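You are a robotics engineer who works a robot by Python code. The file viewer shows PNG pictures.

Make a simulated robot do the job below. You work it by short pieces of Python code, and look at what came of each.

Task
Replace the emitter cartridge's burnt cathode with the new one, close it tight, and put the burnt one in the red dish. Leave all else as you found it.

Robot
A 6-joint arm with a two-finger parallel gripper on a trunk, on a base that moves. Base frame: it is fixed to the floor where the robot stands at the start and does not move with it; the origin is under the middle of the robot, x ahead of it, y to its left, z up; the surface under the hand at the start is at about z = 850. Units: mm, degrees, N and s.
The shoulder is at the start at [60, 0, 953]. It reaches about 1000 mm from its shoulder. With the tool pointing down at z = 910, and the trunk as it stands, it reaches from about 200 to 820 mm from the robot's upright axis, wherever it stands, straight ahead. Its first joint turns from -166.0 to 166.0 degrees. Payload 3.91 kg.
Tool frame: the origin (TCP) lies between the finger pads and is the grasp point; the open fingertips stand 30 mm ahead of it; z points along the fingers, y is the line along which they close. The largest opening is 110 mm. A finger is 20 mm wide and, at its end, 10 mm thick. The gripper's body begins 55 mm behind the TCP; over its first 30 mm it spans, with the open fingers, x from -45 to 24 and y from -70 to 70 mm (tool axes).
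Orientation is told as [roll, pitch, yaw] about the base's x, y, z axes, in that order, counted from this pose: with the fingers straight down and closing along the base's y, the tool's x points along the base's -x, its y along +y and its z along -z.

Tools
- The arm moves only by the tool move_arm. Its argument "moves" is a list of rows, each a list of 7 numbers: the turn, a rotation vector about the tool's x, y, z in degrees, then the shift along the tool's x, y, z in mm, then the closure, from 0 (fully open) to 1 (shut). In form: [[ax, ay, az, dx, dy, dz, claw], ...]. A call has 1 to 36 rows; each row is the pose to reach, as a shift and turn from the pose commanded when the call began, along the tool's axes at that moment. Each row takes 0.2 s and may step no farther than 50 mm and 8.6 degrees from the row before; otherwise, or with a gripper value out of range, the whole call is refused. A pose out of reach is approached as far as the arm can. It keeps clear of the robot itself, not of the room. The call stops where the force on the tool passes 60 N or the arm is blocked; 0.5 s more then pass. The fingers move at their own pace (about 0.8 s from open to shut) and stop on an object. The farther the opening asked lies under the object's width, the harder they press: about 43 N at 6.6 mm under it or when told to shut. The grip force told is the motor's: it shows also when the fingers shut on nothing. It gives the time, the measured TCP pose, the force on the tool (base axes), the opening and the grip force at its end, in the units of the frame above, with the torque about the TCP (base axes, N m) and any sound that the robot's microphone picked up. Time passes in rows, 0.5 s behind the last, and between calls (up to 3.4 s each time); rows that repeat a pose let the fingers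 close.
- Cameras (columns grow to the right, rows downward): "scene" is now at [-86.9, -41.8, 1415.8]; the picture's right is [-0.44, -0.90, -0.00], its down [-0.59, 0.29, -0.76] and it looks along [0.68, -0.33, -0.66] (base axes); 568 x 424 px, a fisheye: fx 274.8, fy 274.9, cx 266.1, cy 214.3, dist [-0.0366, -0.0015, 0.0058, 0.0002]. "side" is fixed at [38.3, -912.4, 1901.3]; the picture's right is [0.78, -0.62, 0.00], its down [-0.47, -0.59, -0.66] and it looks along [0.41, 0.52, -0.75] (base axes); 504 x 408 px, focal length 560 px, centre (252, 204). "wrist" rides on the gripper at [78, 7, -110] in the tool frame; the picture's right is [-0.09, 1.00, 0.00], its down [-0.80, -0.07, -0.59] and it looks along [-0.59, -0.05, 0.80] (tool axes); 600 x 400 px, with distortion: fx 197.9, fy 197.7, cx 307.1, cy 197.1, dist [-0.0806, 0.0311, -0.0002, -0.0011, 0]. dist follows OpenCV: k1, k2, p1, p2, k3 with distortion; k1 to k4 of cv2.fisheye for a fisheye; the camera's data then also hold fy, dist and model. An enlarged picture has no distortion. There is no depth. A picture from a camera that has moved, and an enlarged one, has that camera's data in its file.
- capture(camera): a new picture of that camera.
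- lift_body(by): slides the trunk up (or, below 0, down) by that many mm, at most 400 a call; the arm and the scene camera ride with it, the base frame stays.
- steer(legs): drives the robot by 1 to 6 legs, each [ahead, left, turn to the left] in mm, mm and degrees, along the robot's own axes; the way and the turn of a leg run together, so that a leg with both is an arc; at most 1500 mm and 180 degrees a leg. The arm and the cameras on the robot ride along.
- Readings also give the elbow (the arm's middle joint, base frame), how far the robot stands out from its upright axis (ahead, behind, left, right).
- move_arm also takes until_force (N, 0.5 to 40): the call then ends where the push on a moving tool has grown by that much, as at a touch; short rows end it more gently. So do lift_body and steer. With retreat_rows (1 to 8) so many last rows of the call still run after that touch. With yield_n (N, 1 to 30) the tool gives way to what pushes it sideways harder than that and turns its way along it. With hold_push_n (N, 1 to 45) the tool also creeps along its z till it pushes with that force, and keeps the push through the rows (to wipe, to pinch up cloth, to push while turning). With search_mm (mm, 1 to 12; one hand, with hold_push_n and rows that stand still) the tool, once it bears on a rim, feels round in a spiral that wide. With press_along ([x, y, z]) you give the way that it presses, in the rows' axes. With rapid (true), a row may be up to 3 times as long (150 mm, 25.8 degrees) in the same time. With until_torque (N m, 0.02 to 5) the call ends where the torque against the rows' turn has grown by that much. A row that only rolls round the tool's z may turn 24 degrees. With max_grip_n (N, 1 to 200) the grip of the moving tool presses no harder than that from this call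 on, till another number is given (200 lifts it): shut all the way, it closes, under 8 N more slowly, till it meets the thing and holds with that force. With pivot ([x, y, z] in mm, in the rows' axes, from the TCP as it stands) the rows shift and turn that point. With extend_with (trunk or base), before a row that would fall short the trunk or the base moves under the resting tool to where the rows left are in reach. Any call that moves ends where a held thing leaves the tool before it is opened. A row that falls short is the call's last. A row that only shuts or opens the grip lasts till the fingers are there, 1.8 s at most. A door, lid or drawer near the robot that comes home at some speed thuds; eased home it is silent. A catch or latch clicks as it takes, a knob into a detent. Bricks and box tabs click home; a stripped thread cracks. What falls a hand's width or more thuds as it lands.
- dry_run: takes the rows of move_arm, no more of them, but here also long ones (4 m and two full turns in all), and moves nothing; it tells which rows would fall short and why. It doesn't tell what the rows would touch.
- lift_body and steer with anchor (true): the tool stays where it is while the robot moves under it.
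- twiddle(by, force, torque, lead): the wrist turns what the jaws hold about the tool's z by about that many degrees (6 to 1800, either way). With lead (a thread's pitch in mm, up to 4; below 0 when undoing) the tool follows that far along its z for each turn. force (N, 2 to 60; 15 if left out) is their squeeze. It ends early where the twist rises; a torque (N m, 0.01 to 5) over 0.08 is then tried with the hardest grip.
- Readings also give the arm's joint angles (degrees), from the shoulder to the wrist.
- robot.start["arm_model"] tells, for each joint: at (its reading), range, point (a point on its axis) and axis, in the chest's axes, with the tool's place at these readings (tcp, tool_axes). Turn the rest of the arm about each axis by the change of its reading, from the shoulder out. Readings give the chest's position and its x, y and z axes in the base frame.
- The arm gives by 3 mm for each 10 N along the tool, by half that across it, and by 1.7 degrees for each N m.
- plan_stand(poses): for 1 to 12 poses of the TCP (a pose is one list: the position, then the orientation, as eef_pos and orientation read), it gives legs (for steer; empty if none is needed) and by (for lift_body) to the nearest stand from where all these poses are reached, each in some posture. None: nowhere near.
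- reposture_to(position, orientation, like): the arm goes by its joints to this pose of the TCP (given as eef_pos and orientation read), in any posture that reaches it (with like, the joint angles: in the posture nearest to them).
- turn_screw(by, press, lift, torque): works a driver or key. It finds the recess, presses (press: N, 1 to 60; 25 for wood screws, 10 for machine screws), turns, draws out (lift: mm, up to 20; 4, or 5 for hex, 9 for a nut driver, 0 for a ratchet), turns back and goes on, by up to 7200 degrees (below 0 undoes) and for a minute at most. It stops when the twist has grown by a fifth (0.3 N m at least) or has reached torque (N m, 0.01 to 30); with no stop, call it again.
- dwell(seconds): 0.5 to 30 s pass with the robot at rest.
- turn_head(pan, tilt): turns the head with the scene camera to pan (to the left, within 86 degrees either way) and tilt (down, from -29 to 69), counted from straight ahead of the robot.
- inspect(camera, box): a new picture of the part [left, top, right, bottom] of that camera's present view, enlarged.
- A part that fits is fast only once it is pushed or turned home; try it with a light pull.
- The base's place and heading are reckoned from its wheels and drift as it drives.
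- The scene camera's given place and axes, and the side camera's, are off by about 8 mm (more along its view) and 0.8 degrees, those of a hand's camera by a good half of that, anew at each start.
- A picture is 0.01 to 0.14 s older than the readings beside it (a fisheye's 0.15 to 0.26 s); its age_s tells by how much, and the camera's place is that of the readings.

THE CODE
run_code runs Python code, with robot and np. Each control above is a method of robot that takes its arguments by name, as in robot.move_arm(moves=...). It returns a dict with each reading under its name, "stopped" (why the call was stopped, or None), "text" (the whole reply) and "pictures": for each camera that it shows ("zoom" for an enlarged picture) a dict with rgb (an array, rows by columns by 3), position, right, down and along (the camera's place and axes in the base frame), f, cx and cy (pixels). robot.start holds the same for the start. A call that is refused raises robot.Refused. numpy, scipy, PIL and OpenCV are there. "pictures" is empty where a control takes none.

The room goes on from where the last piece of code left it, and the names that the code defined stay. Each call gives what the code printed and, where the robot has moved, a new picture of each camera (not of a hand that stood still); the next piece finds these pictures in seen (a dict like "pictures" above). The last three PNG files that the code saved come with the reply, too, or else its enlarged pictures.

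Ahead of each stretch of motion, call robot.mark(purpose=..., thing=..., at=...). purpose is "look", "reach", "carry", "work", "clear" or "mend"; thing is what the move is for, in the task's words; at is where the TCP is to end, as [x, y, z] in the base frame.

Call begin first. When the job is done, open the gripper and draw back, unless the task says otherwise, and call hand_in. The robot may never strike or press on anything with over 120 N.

Request:
begin()

```text
The code runs in /workdir/runs/start0.
time_s: 0.0
eef_pos: [316.9, -303.7, 1160.5]
orientation: [0.1, -0.1, 0.0]
wrist_force: [0.2, 0.4, 0.4]
moment: [-0.01, 0.02, 0.01]
finger_gap: 110.0
gripper_force: 0.0
joint angles: [40.1, 10.4, 0.0, 74.9, 0.0, 94.7, -40.1]
elbow: [82.3, -17.6, 1386.0]
trunk travel left (down, up): [-368.0, 172.0]
robot x, y, heading: [-1.4, -1.2, 0.1]
stands out: [407.0, 280.0, 280.0, 373.0]
chest position: [0.4, 0.1, 952.7]
chest axes: [[1.0, 0.0, -0.0002], [0.0, 1.0, 0.0007], [0.0002, -0.0007, 1.0]]
head pan, tilt: [-26.2, 40.9]
at 0 s; pictures: scene, wrist, side
```

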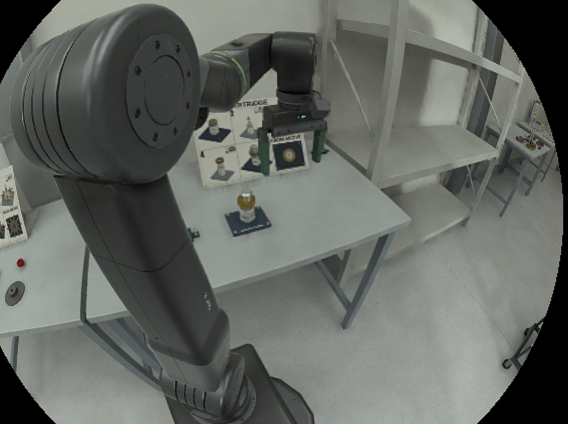

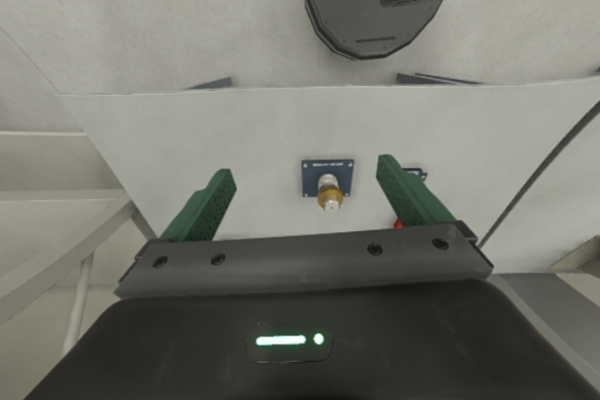

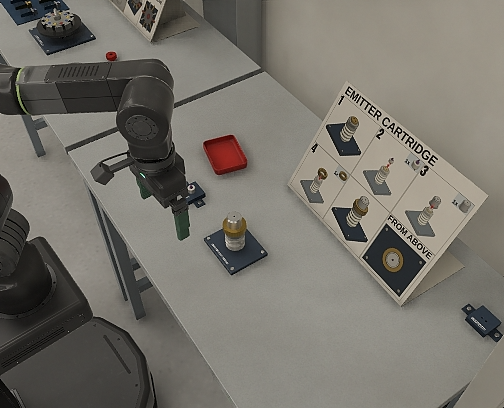

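```python
from PIL import Image
print(robot.start.keys())
print(robot.start['arm_model'])
def sv(p,name):
    Image.fromarray(p['rgb']).save(name)
r=robot.inspect(camera='side',box=[285,75,490,310]); sv(r['pictures']['zoom'],'a.png'); print(r['text']); print(r['pictures']['zoom']['rgb'].shape)
r=robot.inspect(camera='side',box=[195,200,275,280]); sv(r['pictures']['zoom'],'b.png')
r=robot.inspect(camera='side',box=[165,125,265,225]); sv(r['pictures']['zoom'],'c.png')
```

```text
dict_keys(['stopped', 'text', 'time_s', 'eef_pos', 'orientation', 'wrist_force', 'moment', 'finger_gap', 'gripper_force', 'joint angles', 'elbow', 'trunk travel left (down, up)', 'robot x, y, heading', 'stands out', 'chest position', 'chest axes', 'head pan, tilt', 'pictures', 'arm_model'])
{'at': [40.12, 10.4, 0.0, 74.92, 0.0, 94.68, -40.12], 'range': [[-164.0, 164.0], [-84.0, 118.0], [0.0, 0.0], [2.0, 152.0], [-164.0, 164.0], [-115.0, 115.0], [-172.0, 172.0]], 'point': [[59.9, 0.5, -179.9], [59.8, 0.7, 0.1], [77.6, -14.2, 127.0], [81.5, -17.3, 432.1], [172.4, -94.0, 391.7], [317.0, -301.0, 411.9], [317.1, -301.0, 341.9]], 'axis': [[0.0002, -0.0007, -1.0], [0.6444, 0.7647, -0.0004], [0.0, 0.0, 0.0], [0.6444, 0.7647, -0.0004], [0.7622, -0.6421, 0.0822], [0.6444, 0.7647, -0.0005], [0.0001, -0.0007, -1.0]], 'slides': [False, False, False, False, False, False, False], 'tcp': [317.1, -301.1, 206.9], 'tool_axes': [[-1.0, -0.0001, -0.0001], [-0.0001, 1.0, -0.0007], [0.0001, -0.0007, -1.0]]}
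1.74 times; it has an f, cx and cy of its own
(408, 504, 3)
at 0 s; pictures: a.png, b.png, c.png
```

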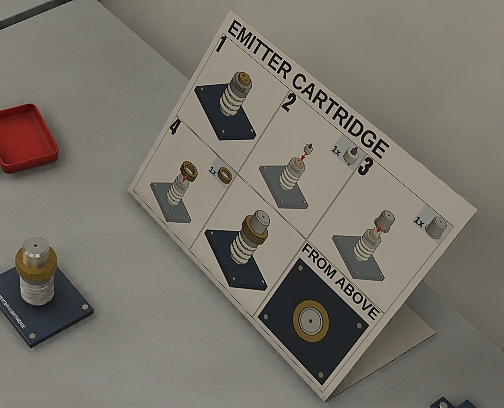

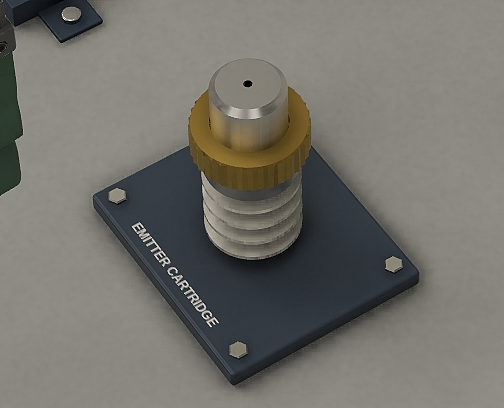

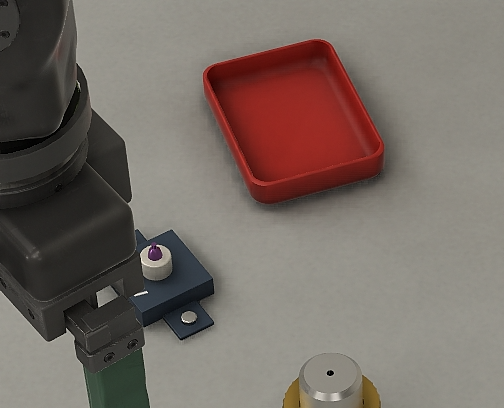

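```python
def zoom(cam,box,name,up=2):
    r=robot.inspect(camera=cam,box=box); p=r['pictures']['zoom']
    im=Image.fromarray(p['rgb']); im=im.resize((im.width*up,im.height*up),Image.LANCZOS); im.save(name)
    return p
zoom('side',[315,100,375,165],'a.png')
zoom('side',[355,135,425,205],'b.png')
zoom('side',[400,175,480,245],'c.png')
```

```text
at 0 s; pictures: a.png, b.png, c.png
```

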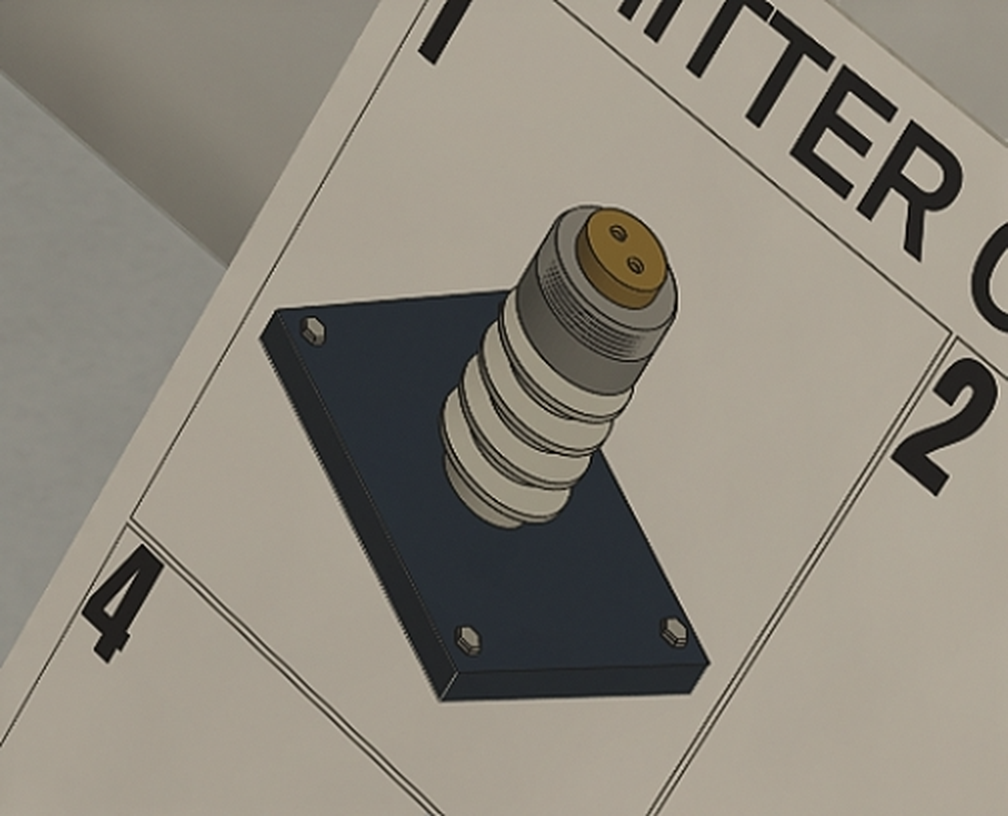

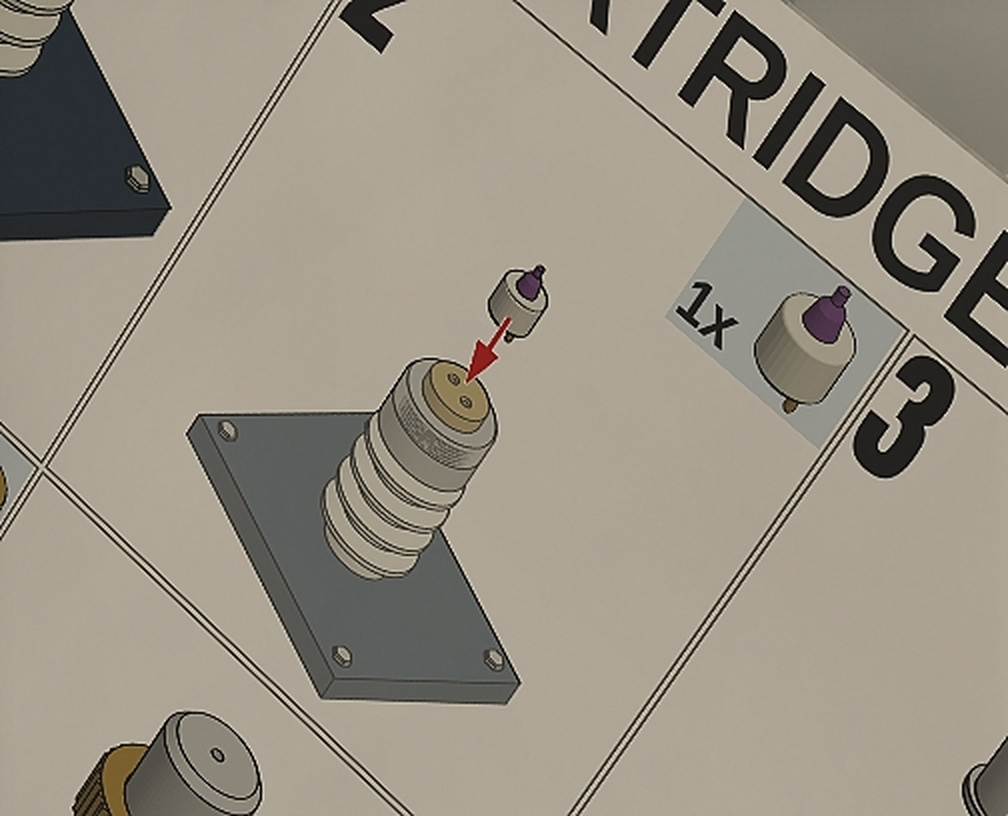

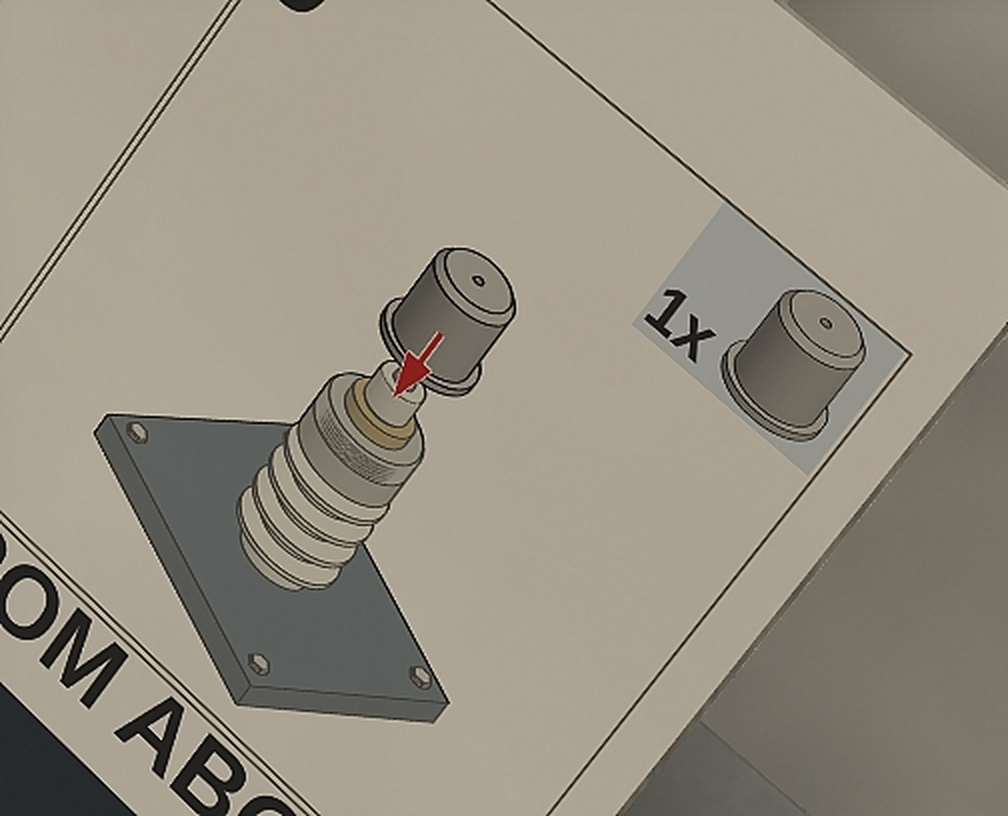

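```python
zoom('side',[292,145,357,210],'a.png')
zoom('side',[325,185,430,295],'b.png')
zoom('side',[440,285,504,350],'c.png')
```

```text
at 0 s; pictures: a.png, b.png, c.png
```

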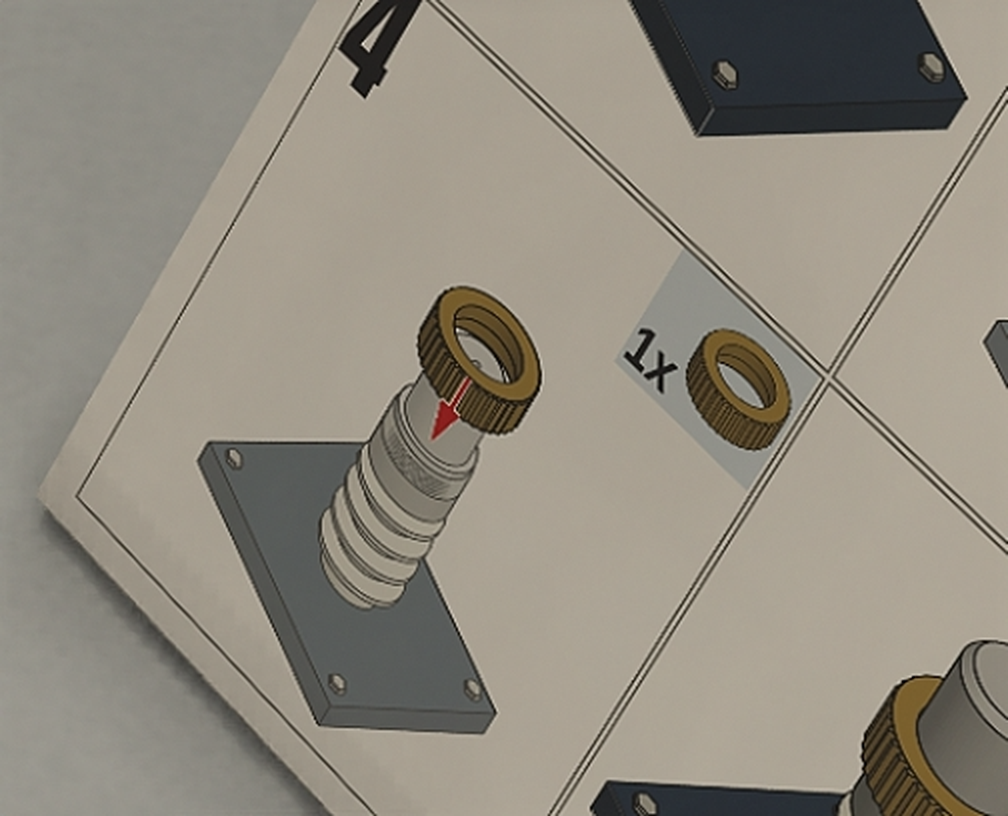

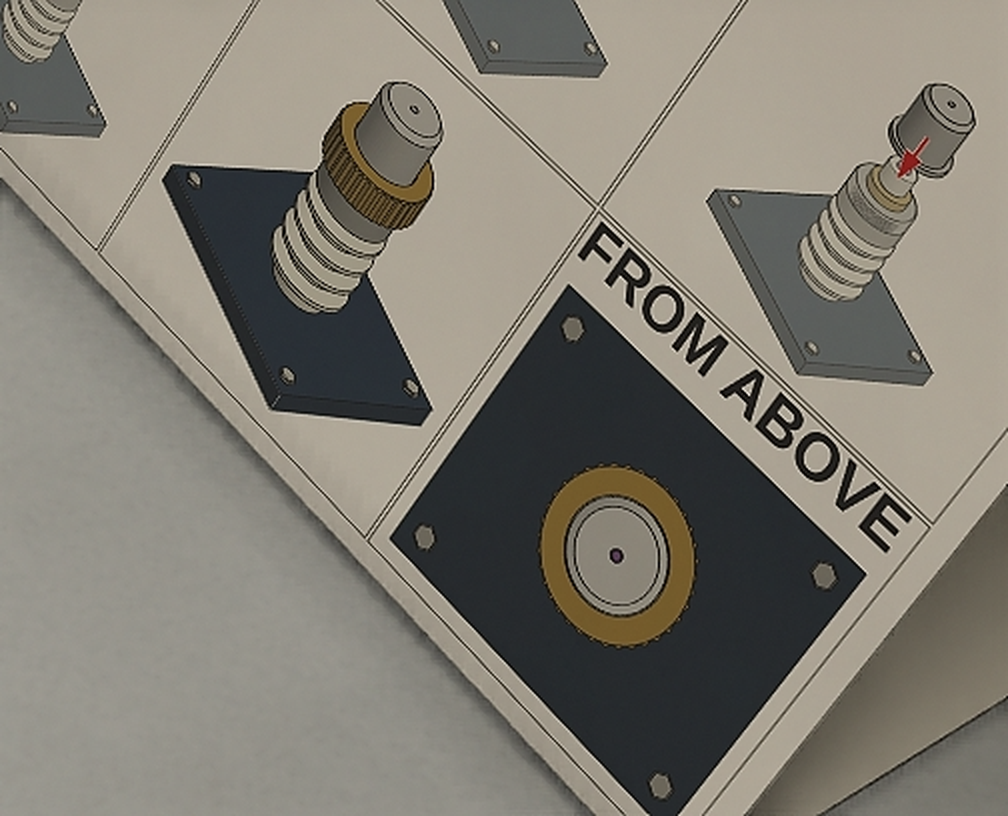

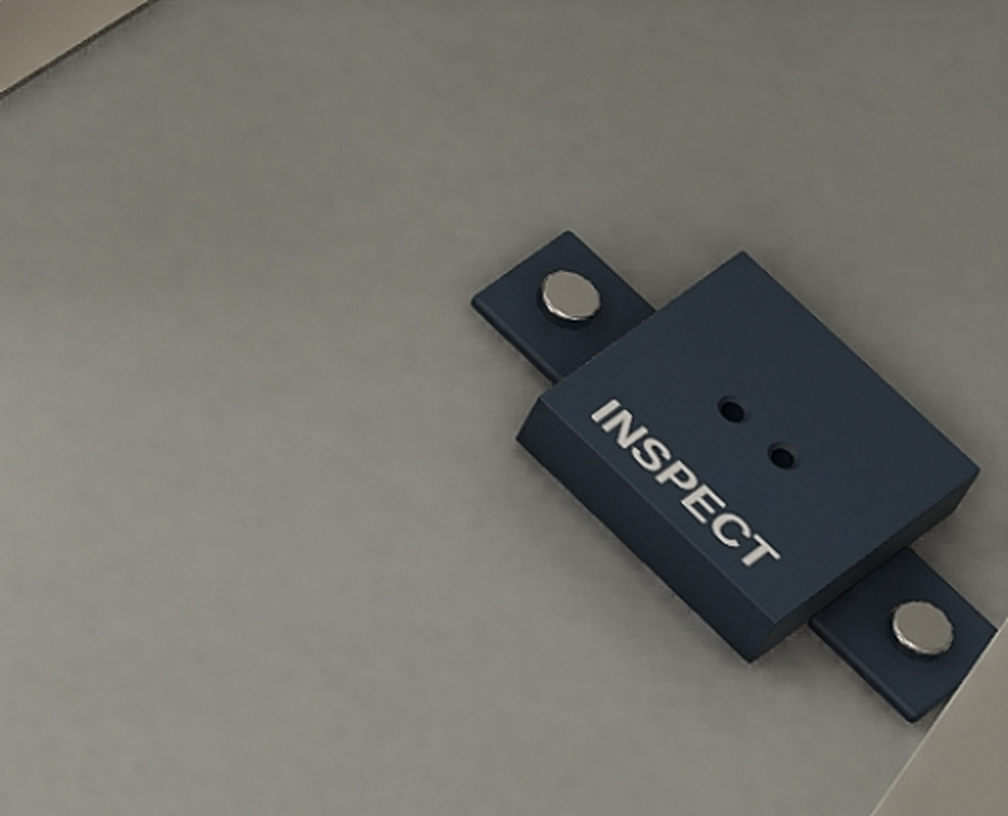

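```python
Z={}
Z['sc']=zoom('scene',[210,175,290,245],'a.png')
Z['wr']=zoom('wrist',[285,145,375,225],'b.png')
Z['sd']=zoom('side',[195,200,275,280],'c.png')
for k,p in Z.items(): print(k,{a:b for a,b in p.items() if a!='rgb'},p['rgb'].shape)
for k,p in robot.start['pictures'].items(): print(k,{a:b for a,b in p.items() if a!='rgb'},p['rgb'].shape)
```

```text
sc {'position': array([ -86.9,  -41.8, 1415.8]), 'right': array([-4.415e-01, -8.972e-01, -6.000e-04]), 'down': array([-0.5876,  0.2896, -0.7555]), 'along': array([ 0.678 , -0.3333, -0.6551]), 'f': 1911.9, 'cx': 399.5, 'cy': 314.8, 'age_s': 0.205} (568, 568, 3)
wr {'position': array([ 239.9, -295.1, 1266.9]), 'right': array([0.0875, 0.9961, 0.0011]), 'down': array([ 0.8006, -0.071 ,  0.595 ]), 'along': array([ 0.5928, -0.0512, -0.8037]), 'f': 964.9, 'cx': 185.9, 'cy': 257.9, 'age_s': 0.121} (396, 600, 3)
sd {'position': array([  38.3, -912.4, 1901.3]), 'right': array([ 0.7842, -0.6205,  0.    ]), 'down': array([-0.4669, -0.5902, -0.6585]), 'along': array([ 0.4086,  0.5164, -0.7525]), 'f': 2858.5, 'cx': 338.7, 'cy': 20.4, 'age_s': 0.098} (408, 504, 3)
scene {'position': array([ -86.9,  -41.8, 1415.8]), 'right': array([-4.415e-01, -8.972e-01, -6.000e-04]), 'down': array([-0.5876,  0.2896, -0.7555]), 'along': array([ 0.678 , -0.3333, -0.6551]), 'f': 274.8, 'cx': 266.1, 'cy': 214.3, 'fy': 274.9, 'dist': array([-0.0366, -0.0015,  0.0058,  0.0002]), 'model': 'fisheye', 'age_s': 0.205} (424, 568, 3)
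wrist {'position': array([ 239.9, -295.1, 1266.9]), 'right': array([0.0875, 0.9961, 0.0011]), 'down': array([ 0.8006, -0.071 ,  0.595 ]), 'along': array([ 0.5928, -0.0512, -0.8037]), 'f': 197.9, 'cx': 307.1, 'cy': 197.1, 'fy': 197.7, 'dist': array([-0.0806,  0.0311, -0.0002, -0.0011,  0.    ]), 'model': 'radial', 'age_s': 0.121} (400, 600, 3)
side {'position': array([  38.3, -912.4, 1901.3]), 'right': array([ 0.7842, -0.6205,  0.    ]), 'down': array([-0.4669, -0.5902, -0.6585]), 'along': array([ 0.4086,  0.5164, -0.7525]), 'f': 560.5, 'cx': 252.0, 'cy': 204.0, 'age_s': 0.098} (408, 504, 3)
at 0 s; pictures: a.png, b.png, c.png
```

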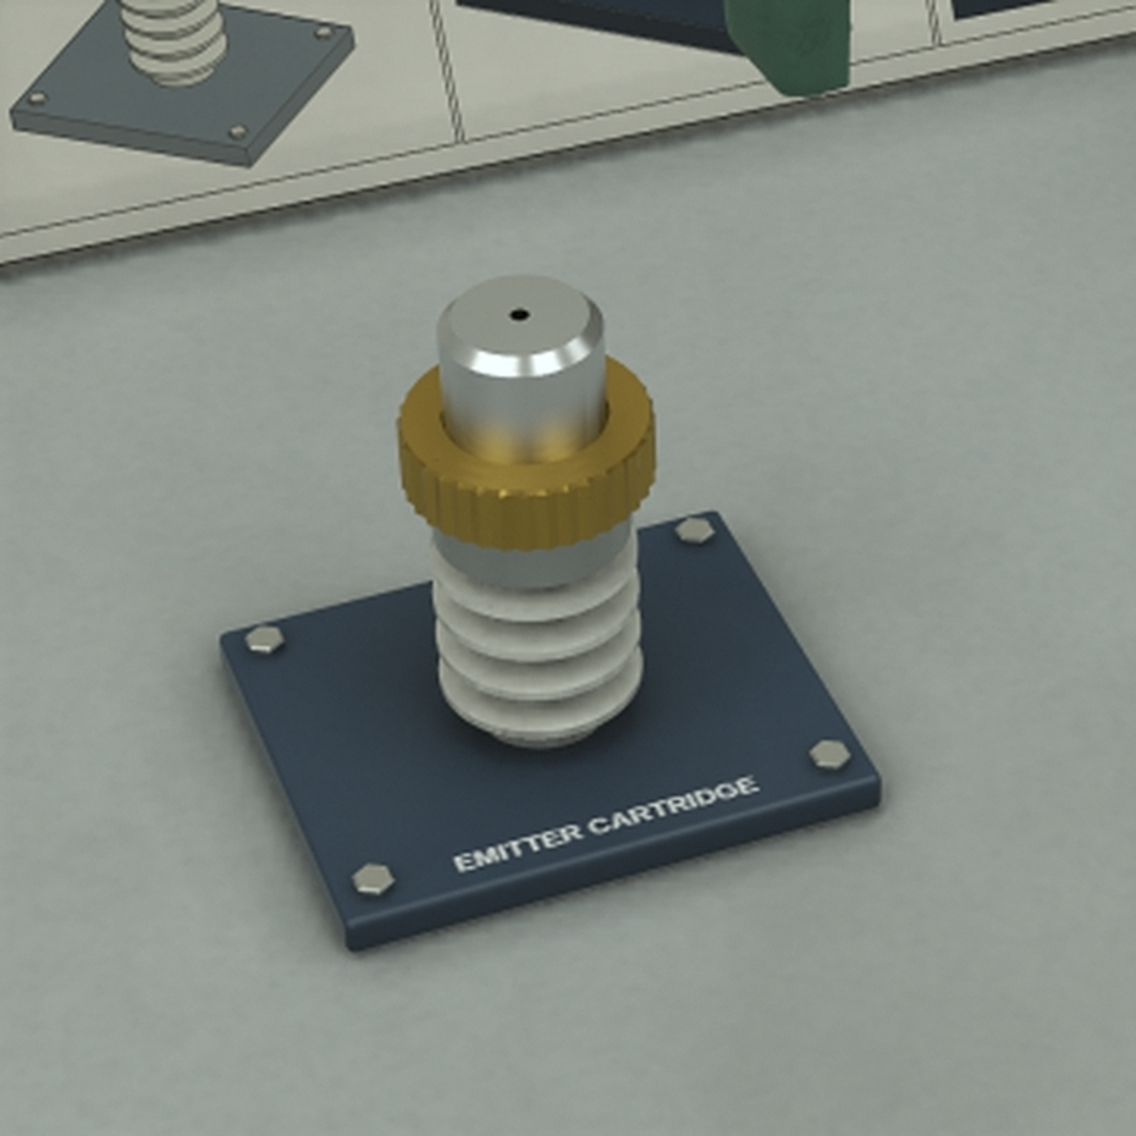

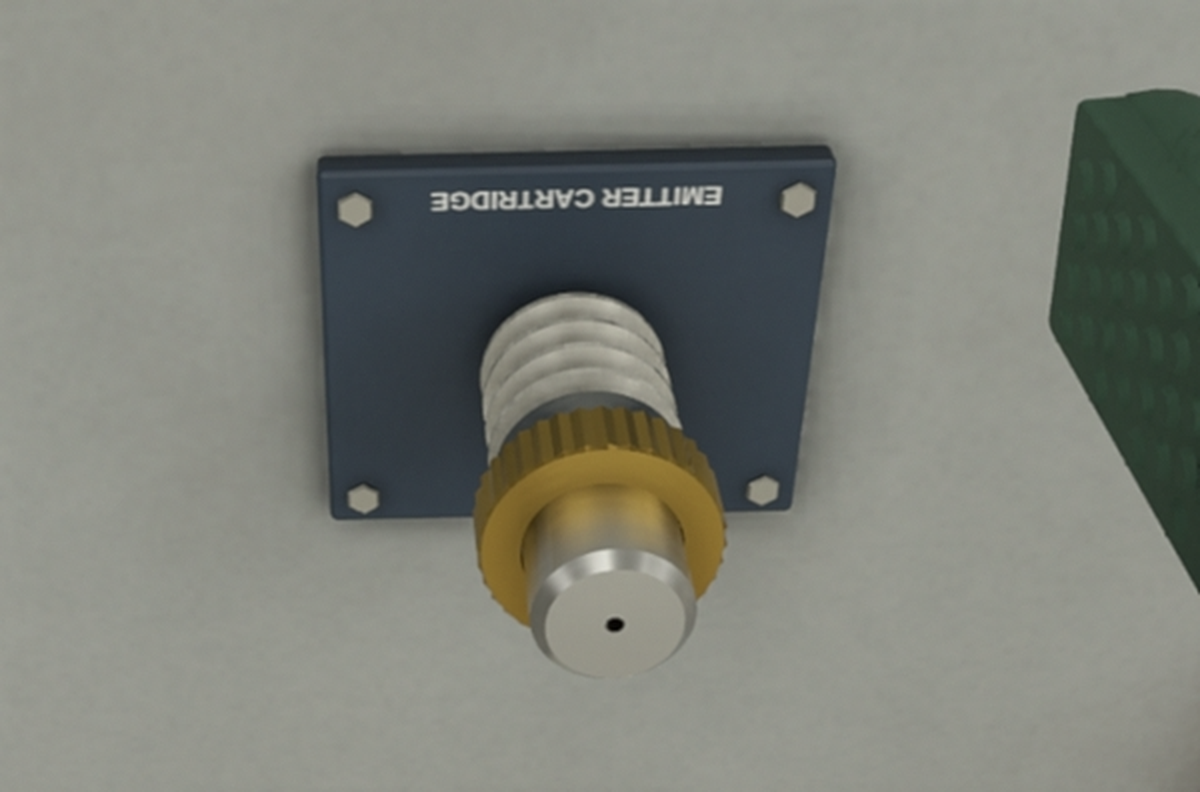

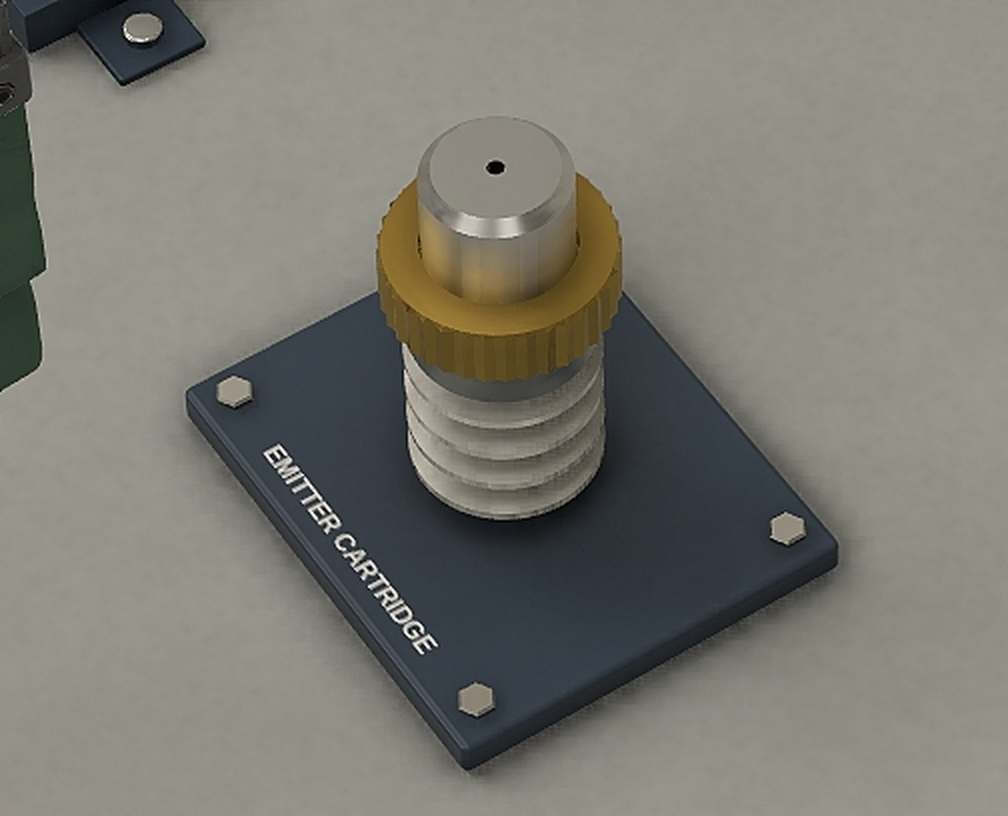

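```python
def ray(p,u,v,up=2):
    u=(u+0.5)/up-0.5; v=(v+0.5)/up-0.5
    d=p['along']+p['right']*(u-p['cx'])/p['f']+p['down']*(v-p['cy'])/p['f']
    return np.array(p['position'],float),d/np.linalg.norm(d)
def tri(rays):
    A=np.zeros((3,3));b=np.zeros(3)
    for o,d in rays:
        M=np.eye(3)-np.outer(d,d);A+=M;b+=M@o
    x=np.linalg.solve(A,b)
    return x,[round(float(np.linalg.norm(np.cross(x-o,d))),1) for o,d in rays]
def onz(r,z):
    o,d=r; return o+d*(z-o[2])/d[2]
def proj(p,X,up=2):
    d=np.array(X,float)-p['position']; z=d@p['along']
    u=p['cx']+p['f']*(d@p['right'])/z; v=p['cy']+p['f']*(d@p['down'])/z
    return np.array([(u+.5)*up-.5,(v+.5)*up-.5])
np.set_printoptions(precision=2,suppress=True)
obs={'hole':dict(sc=(519.5,314.5),wr=(615,624.5),sd=(495,167)),
'A':dict(sc=(373,878),wr=(798,199),sd=(234,390)),
'B':dict(sc=(830,753),wr=(355,209),sd=(476,698)),
'C':dict(sc=(694,529),wr=(363,499),sd=(787,527)),
'D':dict(sc=(265,638),wr=(762,490))}
for n,o in obs.items():
    R={k:ray(Z[k],*uv) for k,uv in o.items()}
    print(n,tri(list(R.values())))
    ks=list(R)
    for i in range(len(ks)):
        for j in range(i): print('   ',ks[i],ks[j],tri([R[ks[i]],R[ks[j]]]))
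Z['wr2']=zoom('wrist',[375,145,445,235],'a.png')
Z['sc2']=zoom('scene',[170,205,230,260],'b.png')
Z['sd2']=zoom('side',[165,165,225,220],'c.png')
```

```text
hole (array([ 499.08, -267.32,  957.59]), [0.5, 1.1, 1.5])
    wr sc (array([ 500.09, -267.1 ,  957.61]), [0.3, 0.3])
    sd sc (array([ 498.68, -267.45,  957.27]), [1.0, 1.0])
    sd wr (array([ 498.76, -267.57,  957.72]), [1.3, 1.3])
A (array([ 460.71, -212.94,  854.25]), [1.5, 0.8, 1.1])
    wr sc (array([ 459.36, -212.49,  856.74]), [0.9, 0.9])
    sd sc (array([ 461.18, -213.17,  854.26]), [1.3, 1.3])
    sd wr (array([ 461.39, -212.01,  851.12]), [0.1, 0.1])
B (array([ 453.61, -316.63,  853.79]), [1.8, 0.9, 1.3])
    wr sc (array([ 454.87, -316.74,  853.11]), [1.3, 1.3])
    sd sc (array([ 453.78, -316.07,  853.56]), [1.5, 1.5])
    sd wr (array([ 452.43, -317.57,  854.75]), [0.5, 0.5])
C (array([ 537.66, -322.7 ,  853.29]), [1.0, 1.3, 1.6])
    wr sc (array([ 541.58, -323.54,  850.04]), [0.2, 0.2])
    sd sc (array([ 537.24, -322.25,  852.8 ]), [1.1, 1.1])
    sd wr (array([ 536.35, -323.61,  855.1 ]), [1.2, 1.2])
D (array([ 543.74, -218.68,  855.34]), [0.2, 0.2])
    wr sc (array([ 543.74, -218.68,  855.34]), [0.2, 0.2])
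at 0 s; pictures: a.png, b.png, c.png
```

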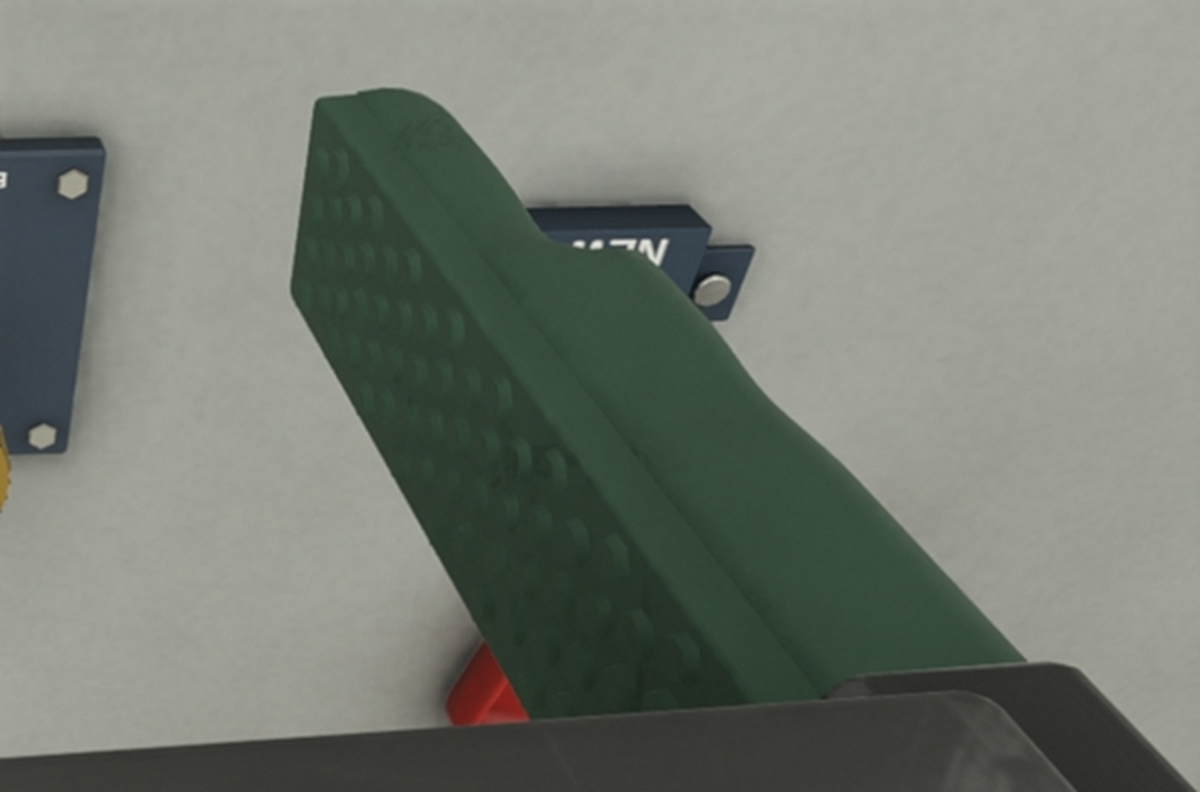

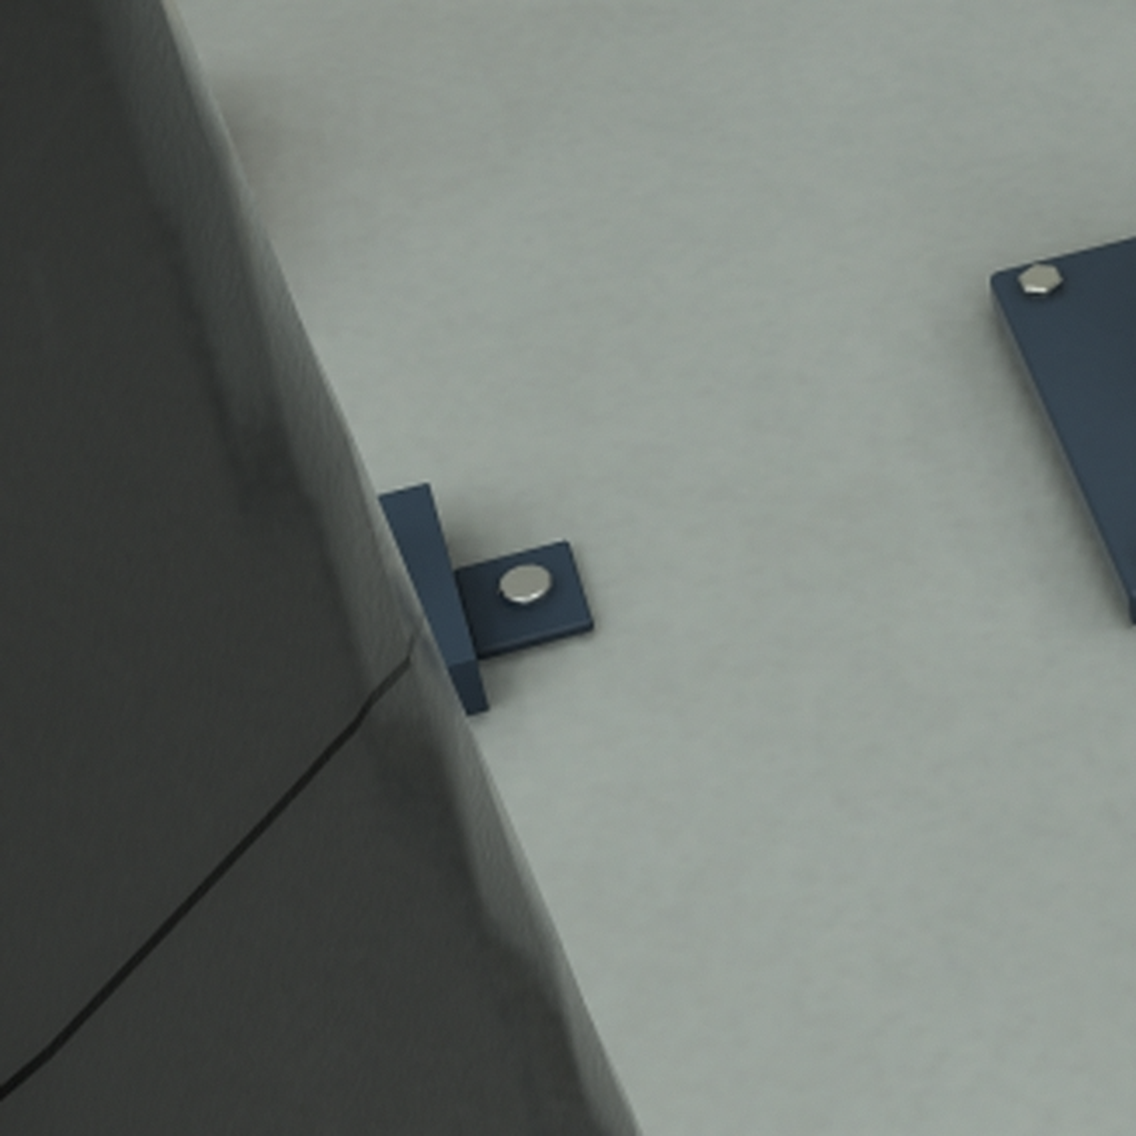

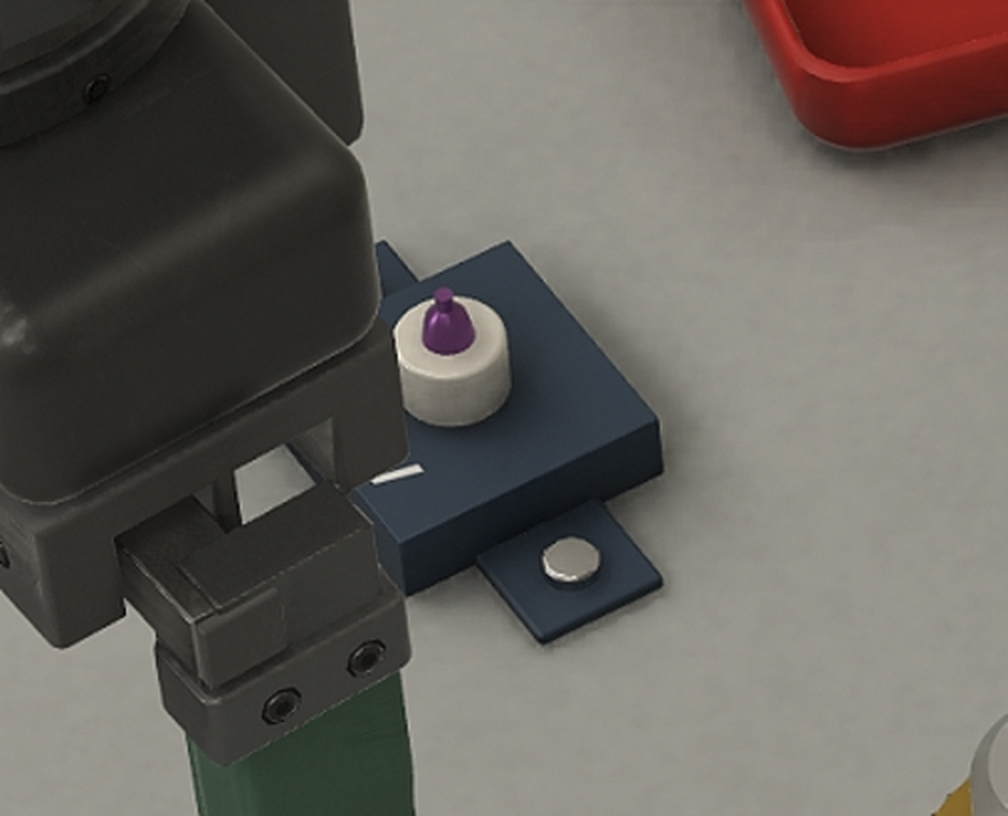

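```python
import cv2
from PIL import ImageDraw
def overlay(p,circles,name,up=2,pts=(),crop=None):
    im=Image.fromarray(p['rgb']); im=im.resize((im.width*up,im.height*up),Image.LANCZOS); d=ImageDraw.Draw(im)
    for (x,y,z,r) in circles:
        for a in np.linspace(0,2*np.pi,60,endpoint=False):
            u,v=proj(p,[x+r*np.cos(a),y+r*np.sin(a),z],up); d.ellipse([u-1,v-1,u+1,v+1],fill=(255,0,0))
    for X in pts:
        u,v=proj(p,X,up); d.ellipse([u-2,v-2,u+2,v+2],fill=(0,255,255))
    if crop: im=im.crop(crop)
    im.save(name)
c=onz(ray(Z['sc'],519.5,314.5),957.6)
overlay(Z['sc'],[(c[0],c[1],957.6,14),(c[0],c[1],955,17),(c[0],c[1],931,26.5),(c[0],c[1],917,26.5)],'a.png',up=4,crop=(700,480,1450,1250))
# plate corners, holder
print('plate bottom corner',tri([ray(Z['sc'],880,803),ray(Z['sd'],468,771)]), tri([ray(Z['sc'],879,779),ray(Z['sd'],468,752)]))
print('holder screw',tri([ray(Z['sc2'],525,581),ray(Z['sd2'],571,557)]))
print('holder top corners',tri([ray(Z['sc2'],430,484),ray(Z['sd2'],659,418)]),tri([ray(Z['sc2'],475,657),ray(Z['sd2'],400,542)]))
print('holder bottom',tri([ray(Z['sc2'],489,709),ray(Z['sd2'],407,596)]))
print('tab',tri([ray(Z['sc2'],568,541),ray(Z['sd2'],663,578)]),tri([ray(Z['sc2'],593,622),ray(Z['sd2'],541,637)]))
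Z['dish']=zoom('side',[190,125,260,185],'b.png')
zoom('side',[338,110,368,135],'c.png')
```

```text
plate bottom corner (array([ 445.22, -324.13,  842.41]), [1.7, 1.7]) (array([ 445.57, -323.96,  849.33]), [1.7, 1.7])
holder screw (array([ 510.7 , -103.93,  848.89]), [0.9, 0.9])
holder top corners (array([536.6 , -93.6 , 856.61]), [0.6, 0.6]) (array([486.47, -89.77, 857.34]), [1.1, 1.1])
holder bottom (array([486.43, -89.84, 843.62]), [1.0, 1.0])
tab (array([ 521.85, -114.56,  845.01]), [0.9, 0.9]) (array([ 498.07, -112.88,  845.43]), [0.9, 0.9])
at 0 s; pictures: a.png, b.png, c.png
```

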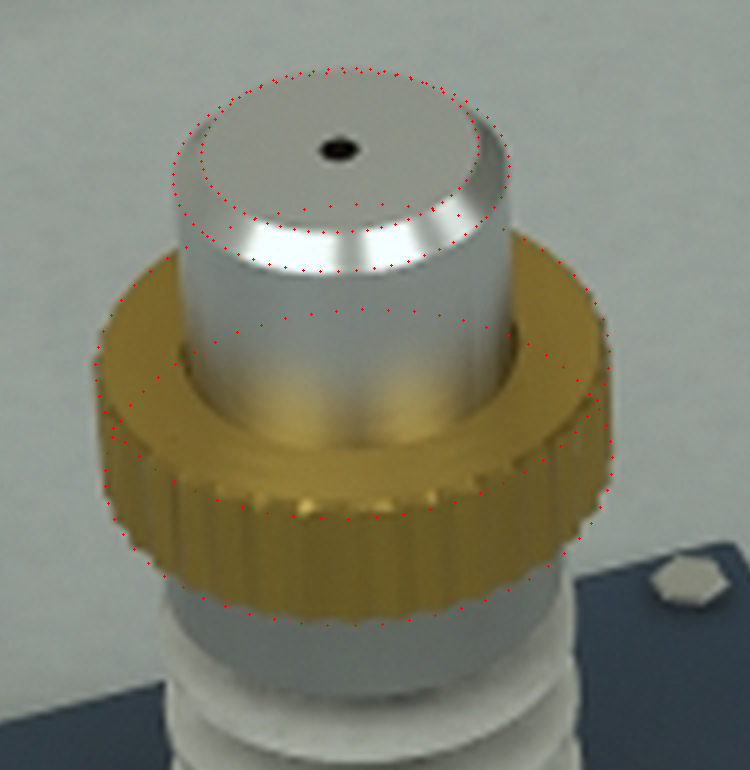

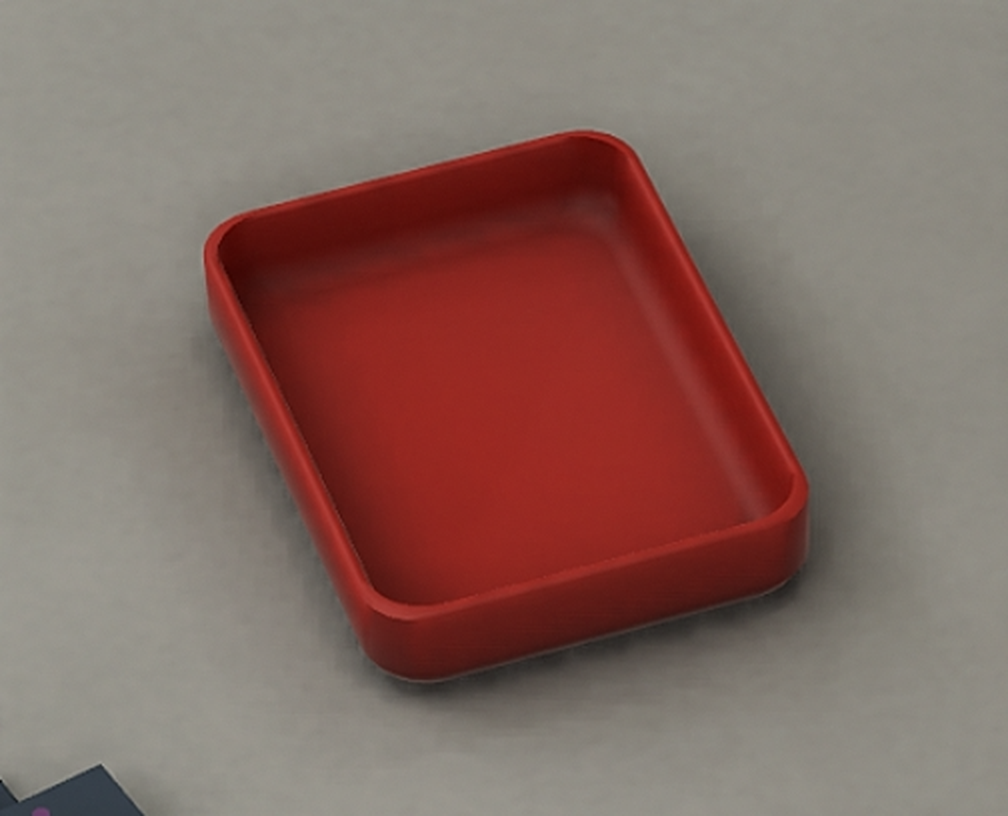

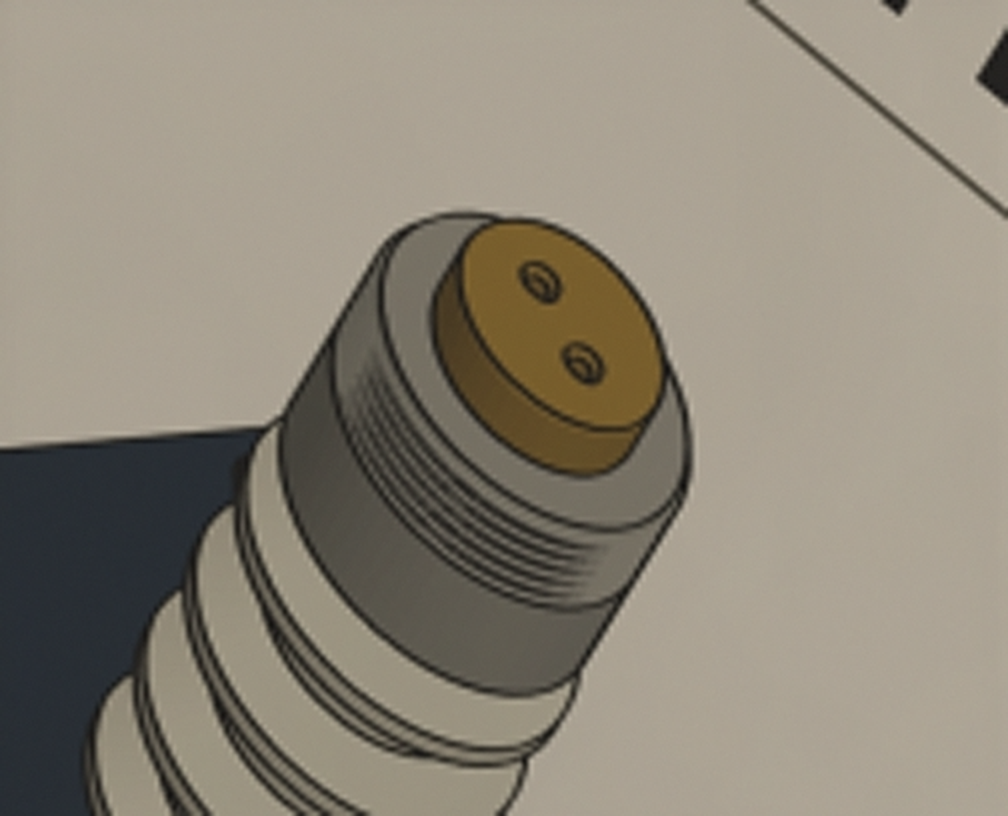

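```python
from scipy.spatial.transform import Rotation as Rot
R0=np.diag([-1.,1,-1])
def Rof(o): return Rot.from_euler('xyz',o,degrees=True).as_matrix()@R0
S=dict(p=np.array(robot.start['eef_pos'],float),R=Rof([0,0,0]),gap=110.,last=robot.start)
LOG=[]
def rep(r):
    S['last']=r; LOG.append({k:v for k,v in r.items() if k!='pictures'})
    print('t',r['time_s'],'pos',r['eef_pos'],'ori',r['orientation'],'F',r['wrist_force'],'M',r['moment'],'gap',r['finger_gap'],'gf',r['gripper_force'],'stop',r['stopped'],'| cmd',S['p'])
    extra=[l for l in r['text'].split('\n') if not l.startswith(('time_s','eef_pos','orientation','wrist_force','moment','finger_gap','gripper_force','joint angles','elbow','trunk','robot x','stands out','chest','head pan'))]
    if extra: print('   ',extra)
def row(p,R,gap):
    rv=Rot.from_matrix(S['R'].T@R).as_rotvec(degrees=True); d=S['R'].T@(np.array(p)-S['p'])
    return [float(x) for x in (*rv,*d,np.clip(1-gap/110,0,1))]
def plan(pts,ori=None,gap=None,v=38,blend=30,gspan=(0,1),rspan=(0,1),nmin=2):
    P=[S['p']]+[np.array(q,float) for q in pts]
    C=[P[0]]
    for i in range(1,len(P)-1):
        a,b,c=P[i-1],P[i],P[i+1]; la=np.linalg.norm(a-b); lc=np.linalg.norm(c-b)
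        s=b+(a-b)/la*min(blend,la*.5); e=b+(c-b)/lc*min(blend,lc*.5)
        for t in np.linspace(0,1,12): C.append((1-t)**2*s+2*t*(1-t)*b+t*t*e)
    C.append(P[-1]); C=np.array(C); L=np.r_[0,np.cumsum(np.linalg.norm(np.diff(C,axis=0),axis=1))]
    R1=S['R'] if ori is None else Rof(ori); g1=S['gap'] if gap is None else gap
    rv=Rot.from_matrix(S['R'].T@R1).as_rotvec()
    for n in range(nmin,37):
        t=np.arange(1,n+1)/n; w=np.minimum(1,np.minimum(np.arange(1,n+1),np.arange(n,0,-1))/3.); s=np.cumsum(w)/w.sum()
        sr=np.clip((s-rspan[0])/(rspan[1]-rspan[0]),0,1)
        if np.max(np.diff(np.r_[0,s]))*L[-1]<=v and np.max(np.diff(np.r_[0,sr]))*np.degrees(np.linalg.norm(rv))<=8.3: break
    rows=[]
    for si,ri in zip(s,sr):
        p=np.array([np.interp(si*L[-1],L,C[:,k]) for k in range(3)]) if L[-1]>0 else P[-1]
        sg=np.clip((si-gspan[0])/(gspan[1]-gspan[0]),0,1)
        rows.append(row(p,S['R']@Rot.from_rotvec(rv*ri).as_matrix(),S['gap']+(g1-S['gap'])*sg))
    return rows,P[-1],R1,g1
def go(pts,ori=None,gap=None,v=38,blend=30,gspan=(0,1),rspan=(0,1),nmin=2,**kw):
    rows,p,R,g=plan(pts,ori,gap,v,blend,gspan,rspan,nmin)
    r=robot.move_arm(moves=rows,**kw)
    S['gap']=g
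    if r['stopped']: S['p']=np.array(r['eef_pos'],float); S['R']=R if ori is None else Rof(r['orientation'])
    else: S['p']=p; S['R']=R
    rep(r); return r
def grip(gap,**kw):
    r=robot.move_arm(moves=[row(S['p'],S['R'],gap)],**kw); S['gap']=gap; rep(r); return r
W0=zoom('wrist',[150,130,470,260],'a.png')
robot.mark(purpose='reach',thing="the cartridge's ring nut",at=[499,-267.5,949])
r=go([[499,-267.5,1060],[499,-267.5,1003]],ori=[0,0,-4],gap=72,blend=60)
Z['wr3']=zoom('wrist',[225,110,395,250],'a.png')
Z['sd3']=zoom('side',[195,180,275,260],'b.png')
Z['sc3']=zoom('scene',[210,165,290,245],'c.png')
print({a:b for a,b in Z['wr3'].items() if a!='rgb'}); print(r['text'])
```

```text
t 3.0 pos [499.2, -265.3, 1003.7] ori [-0.1, 0.0, -3.8] F [-0.9, 0.2, 0.7] M [0.01, -0.01, -0.02] gap 73.5 gf 0.1 stop None | cmd [ 499.  -267.5 1003. ]
    ["joints allow a turn about the tool's z of: [190.0, -150.0]"]
{'position': array([ 422.1, -253.6, 1111.2]), 'right': array([ 0.15,  0.99, -0.  ]), 'down': array([ 0.79, -0.12,  0.6 ]), 'along': array([ 0.59, -0.09, -0.8 ]), 'f': 544.5, 'cx': 291.0, 'cy': 246.8, 'age_s': 0.1}
time_s: 3.0
eef_pos: [499.2, -265.3, 1003.7]
orientation: [-0.1, 0.0, -3.8]
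wrist_force: [-0.9, 0.2, 0.7]
moment: [0.01, -0.01, -0.02]
finger_gap: 73.5
gripper_force: 0.1
joint angles: [23.8, 30.1, 0.0, 74.8, -0.1, 74.9, -20.0]
elbow: [218.6, -71.8, 1348.9]
joints allow a turn about the tool's z of: [190.0, -150.0]
trunk travel left (down, up): [-368.0, 172.0]
robot x, y, heading: [-1.4, -1.2, 0.1]
stands out: [574.0, 280.0, 280.0, 323.0]
chest position: [0.7, 0.3, 952.5]
chest axes: [[1.0, 0.0, -0.001], [0.0, 1.0, 0.0008], [0.001, -0.0008, 1.0]]
head pan, tilt: [-26.2, 40.9]
at 3 s; pictures: scene, wrist, side, a.png, b.png, c.png
```

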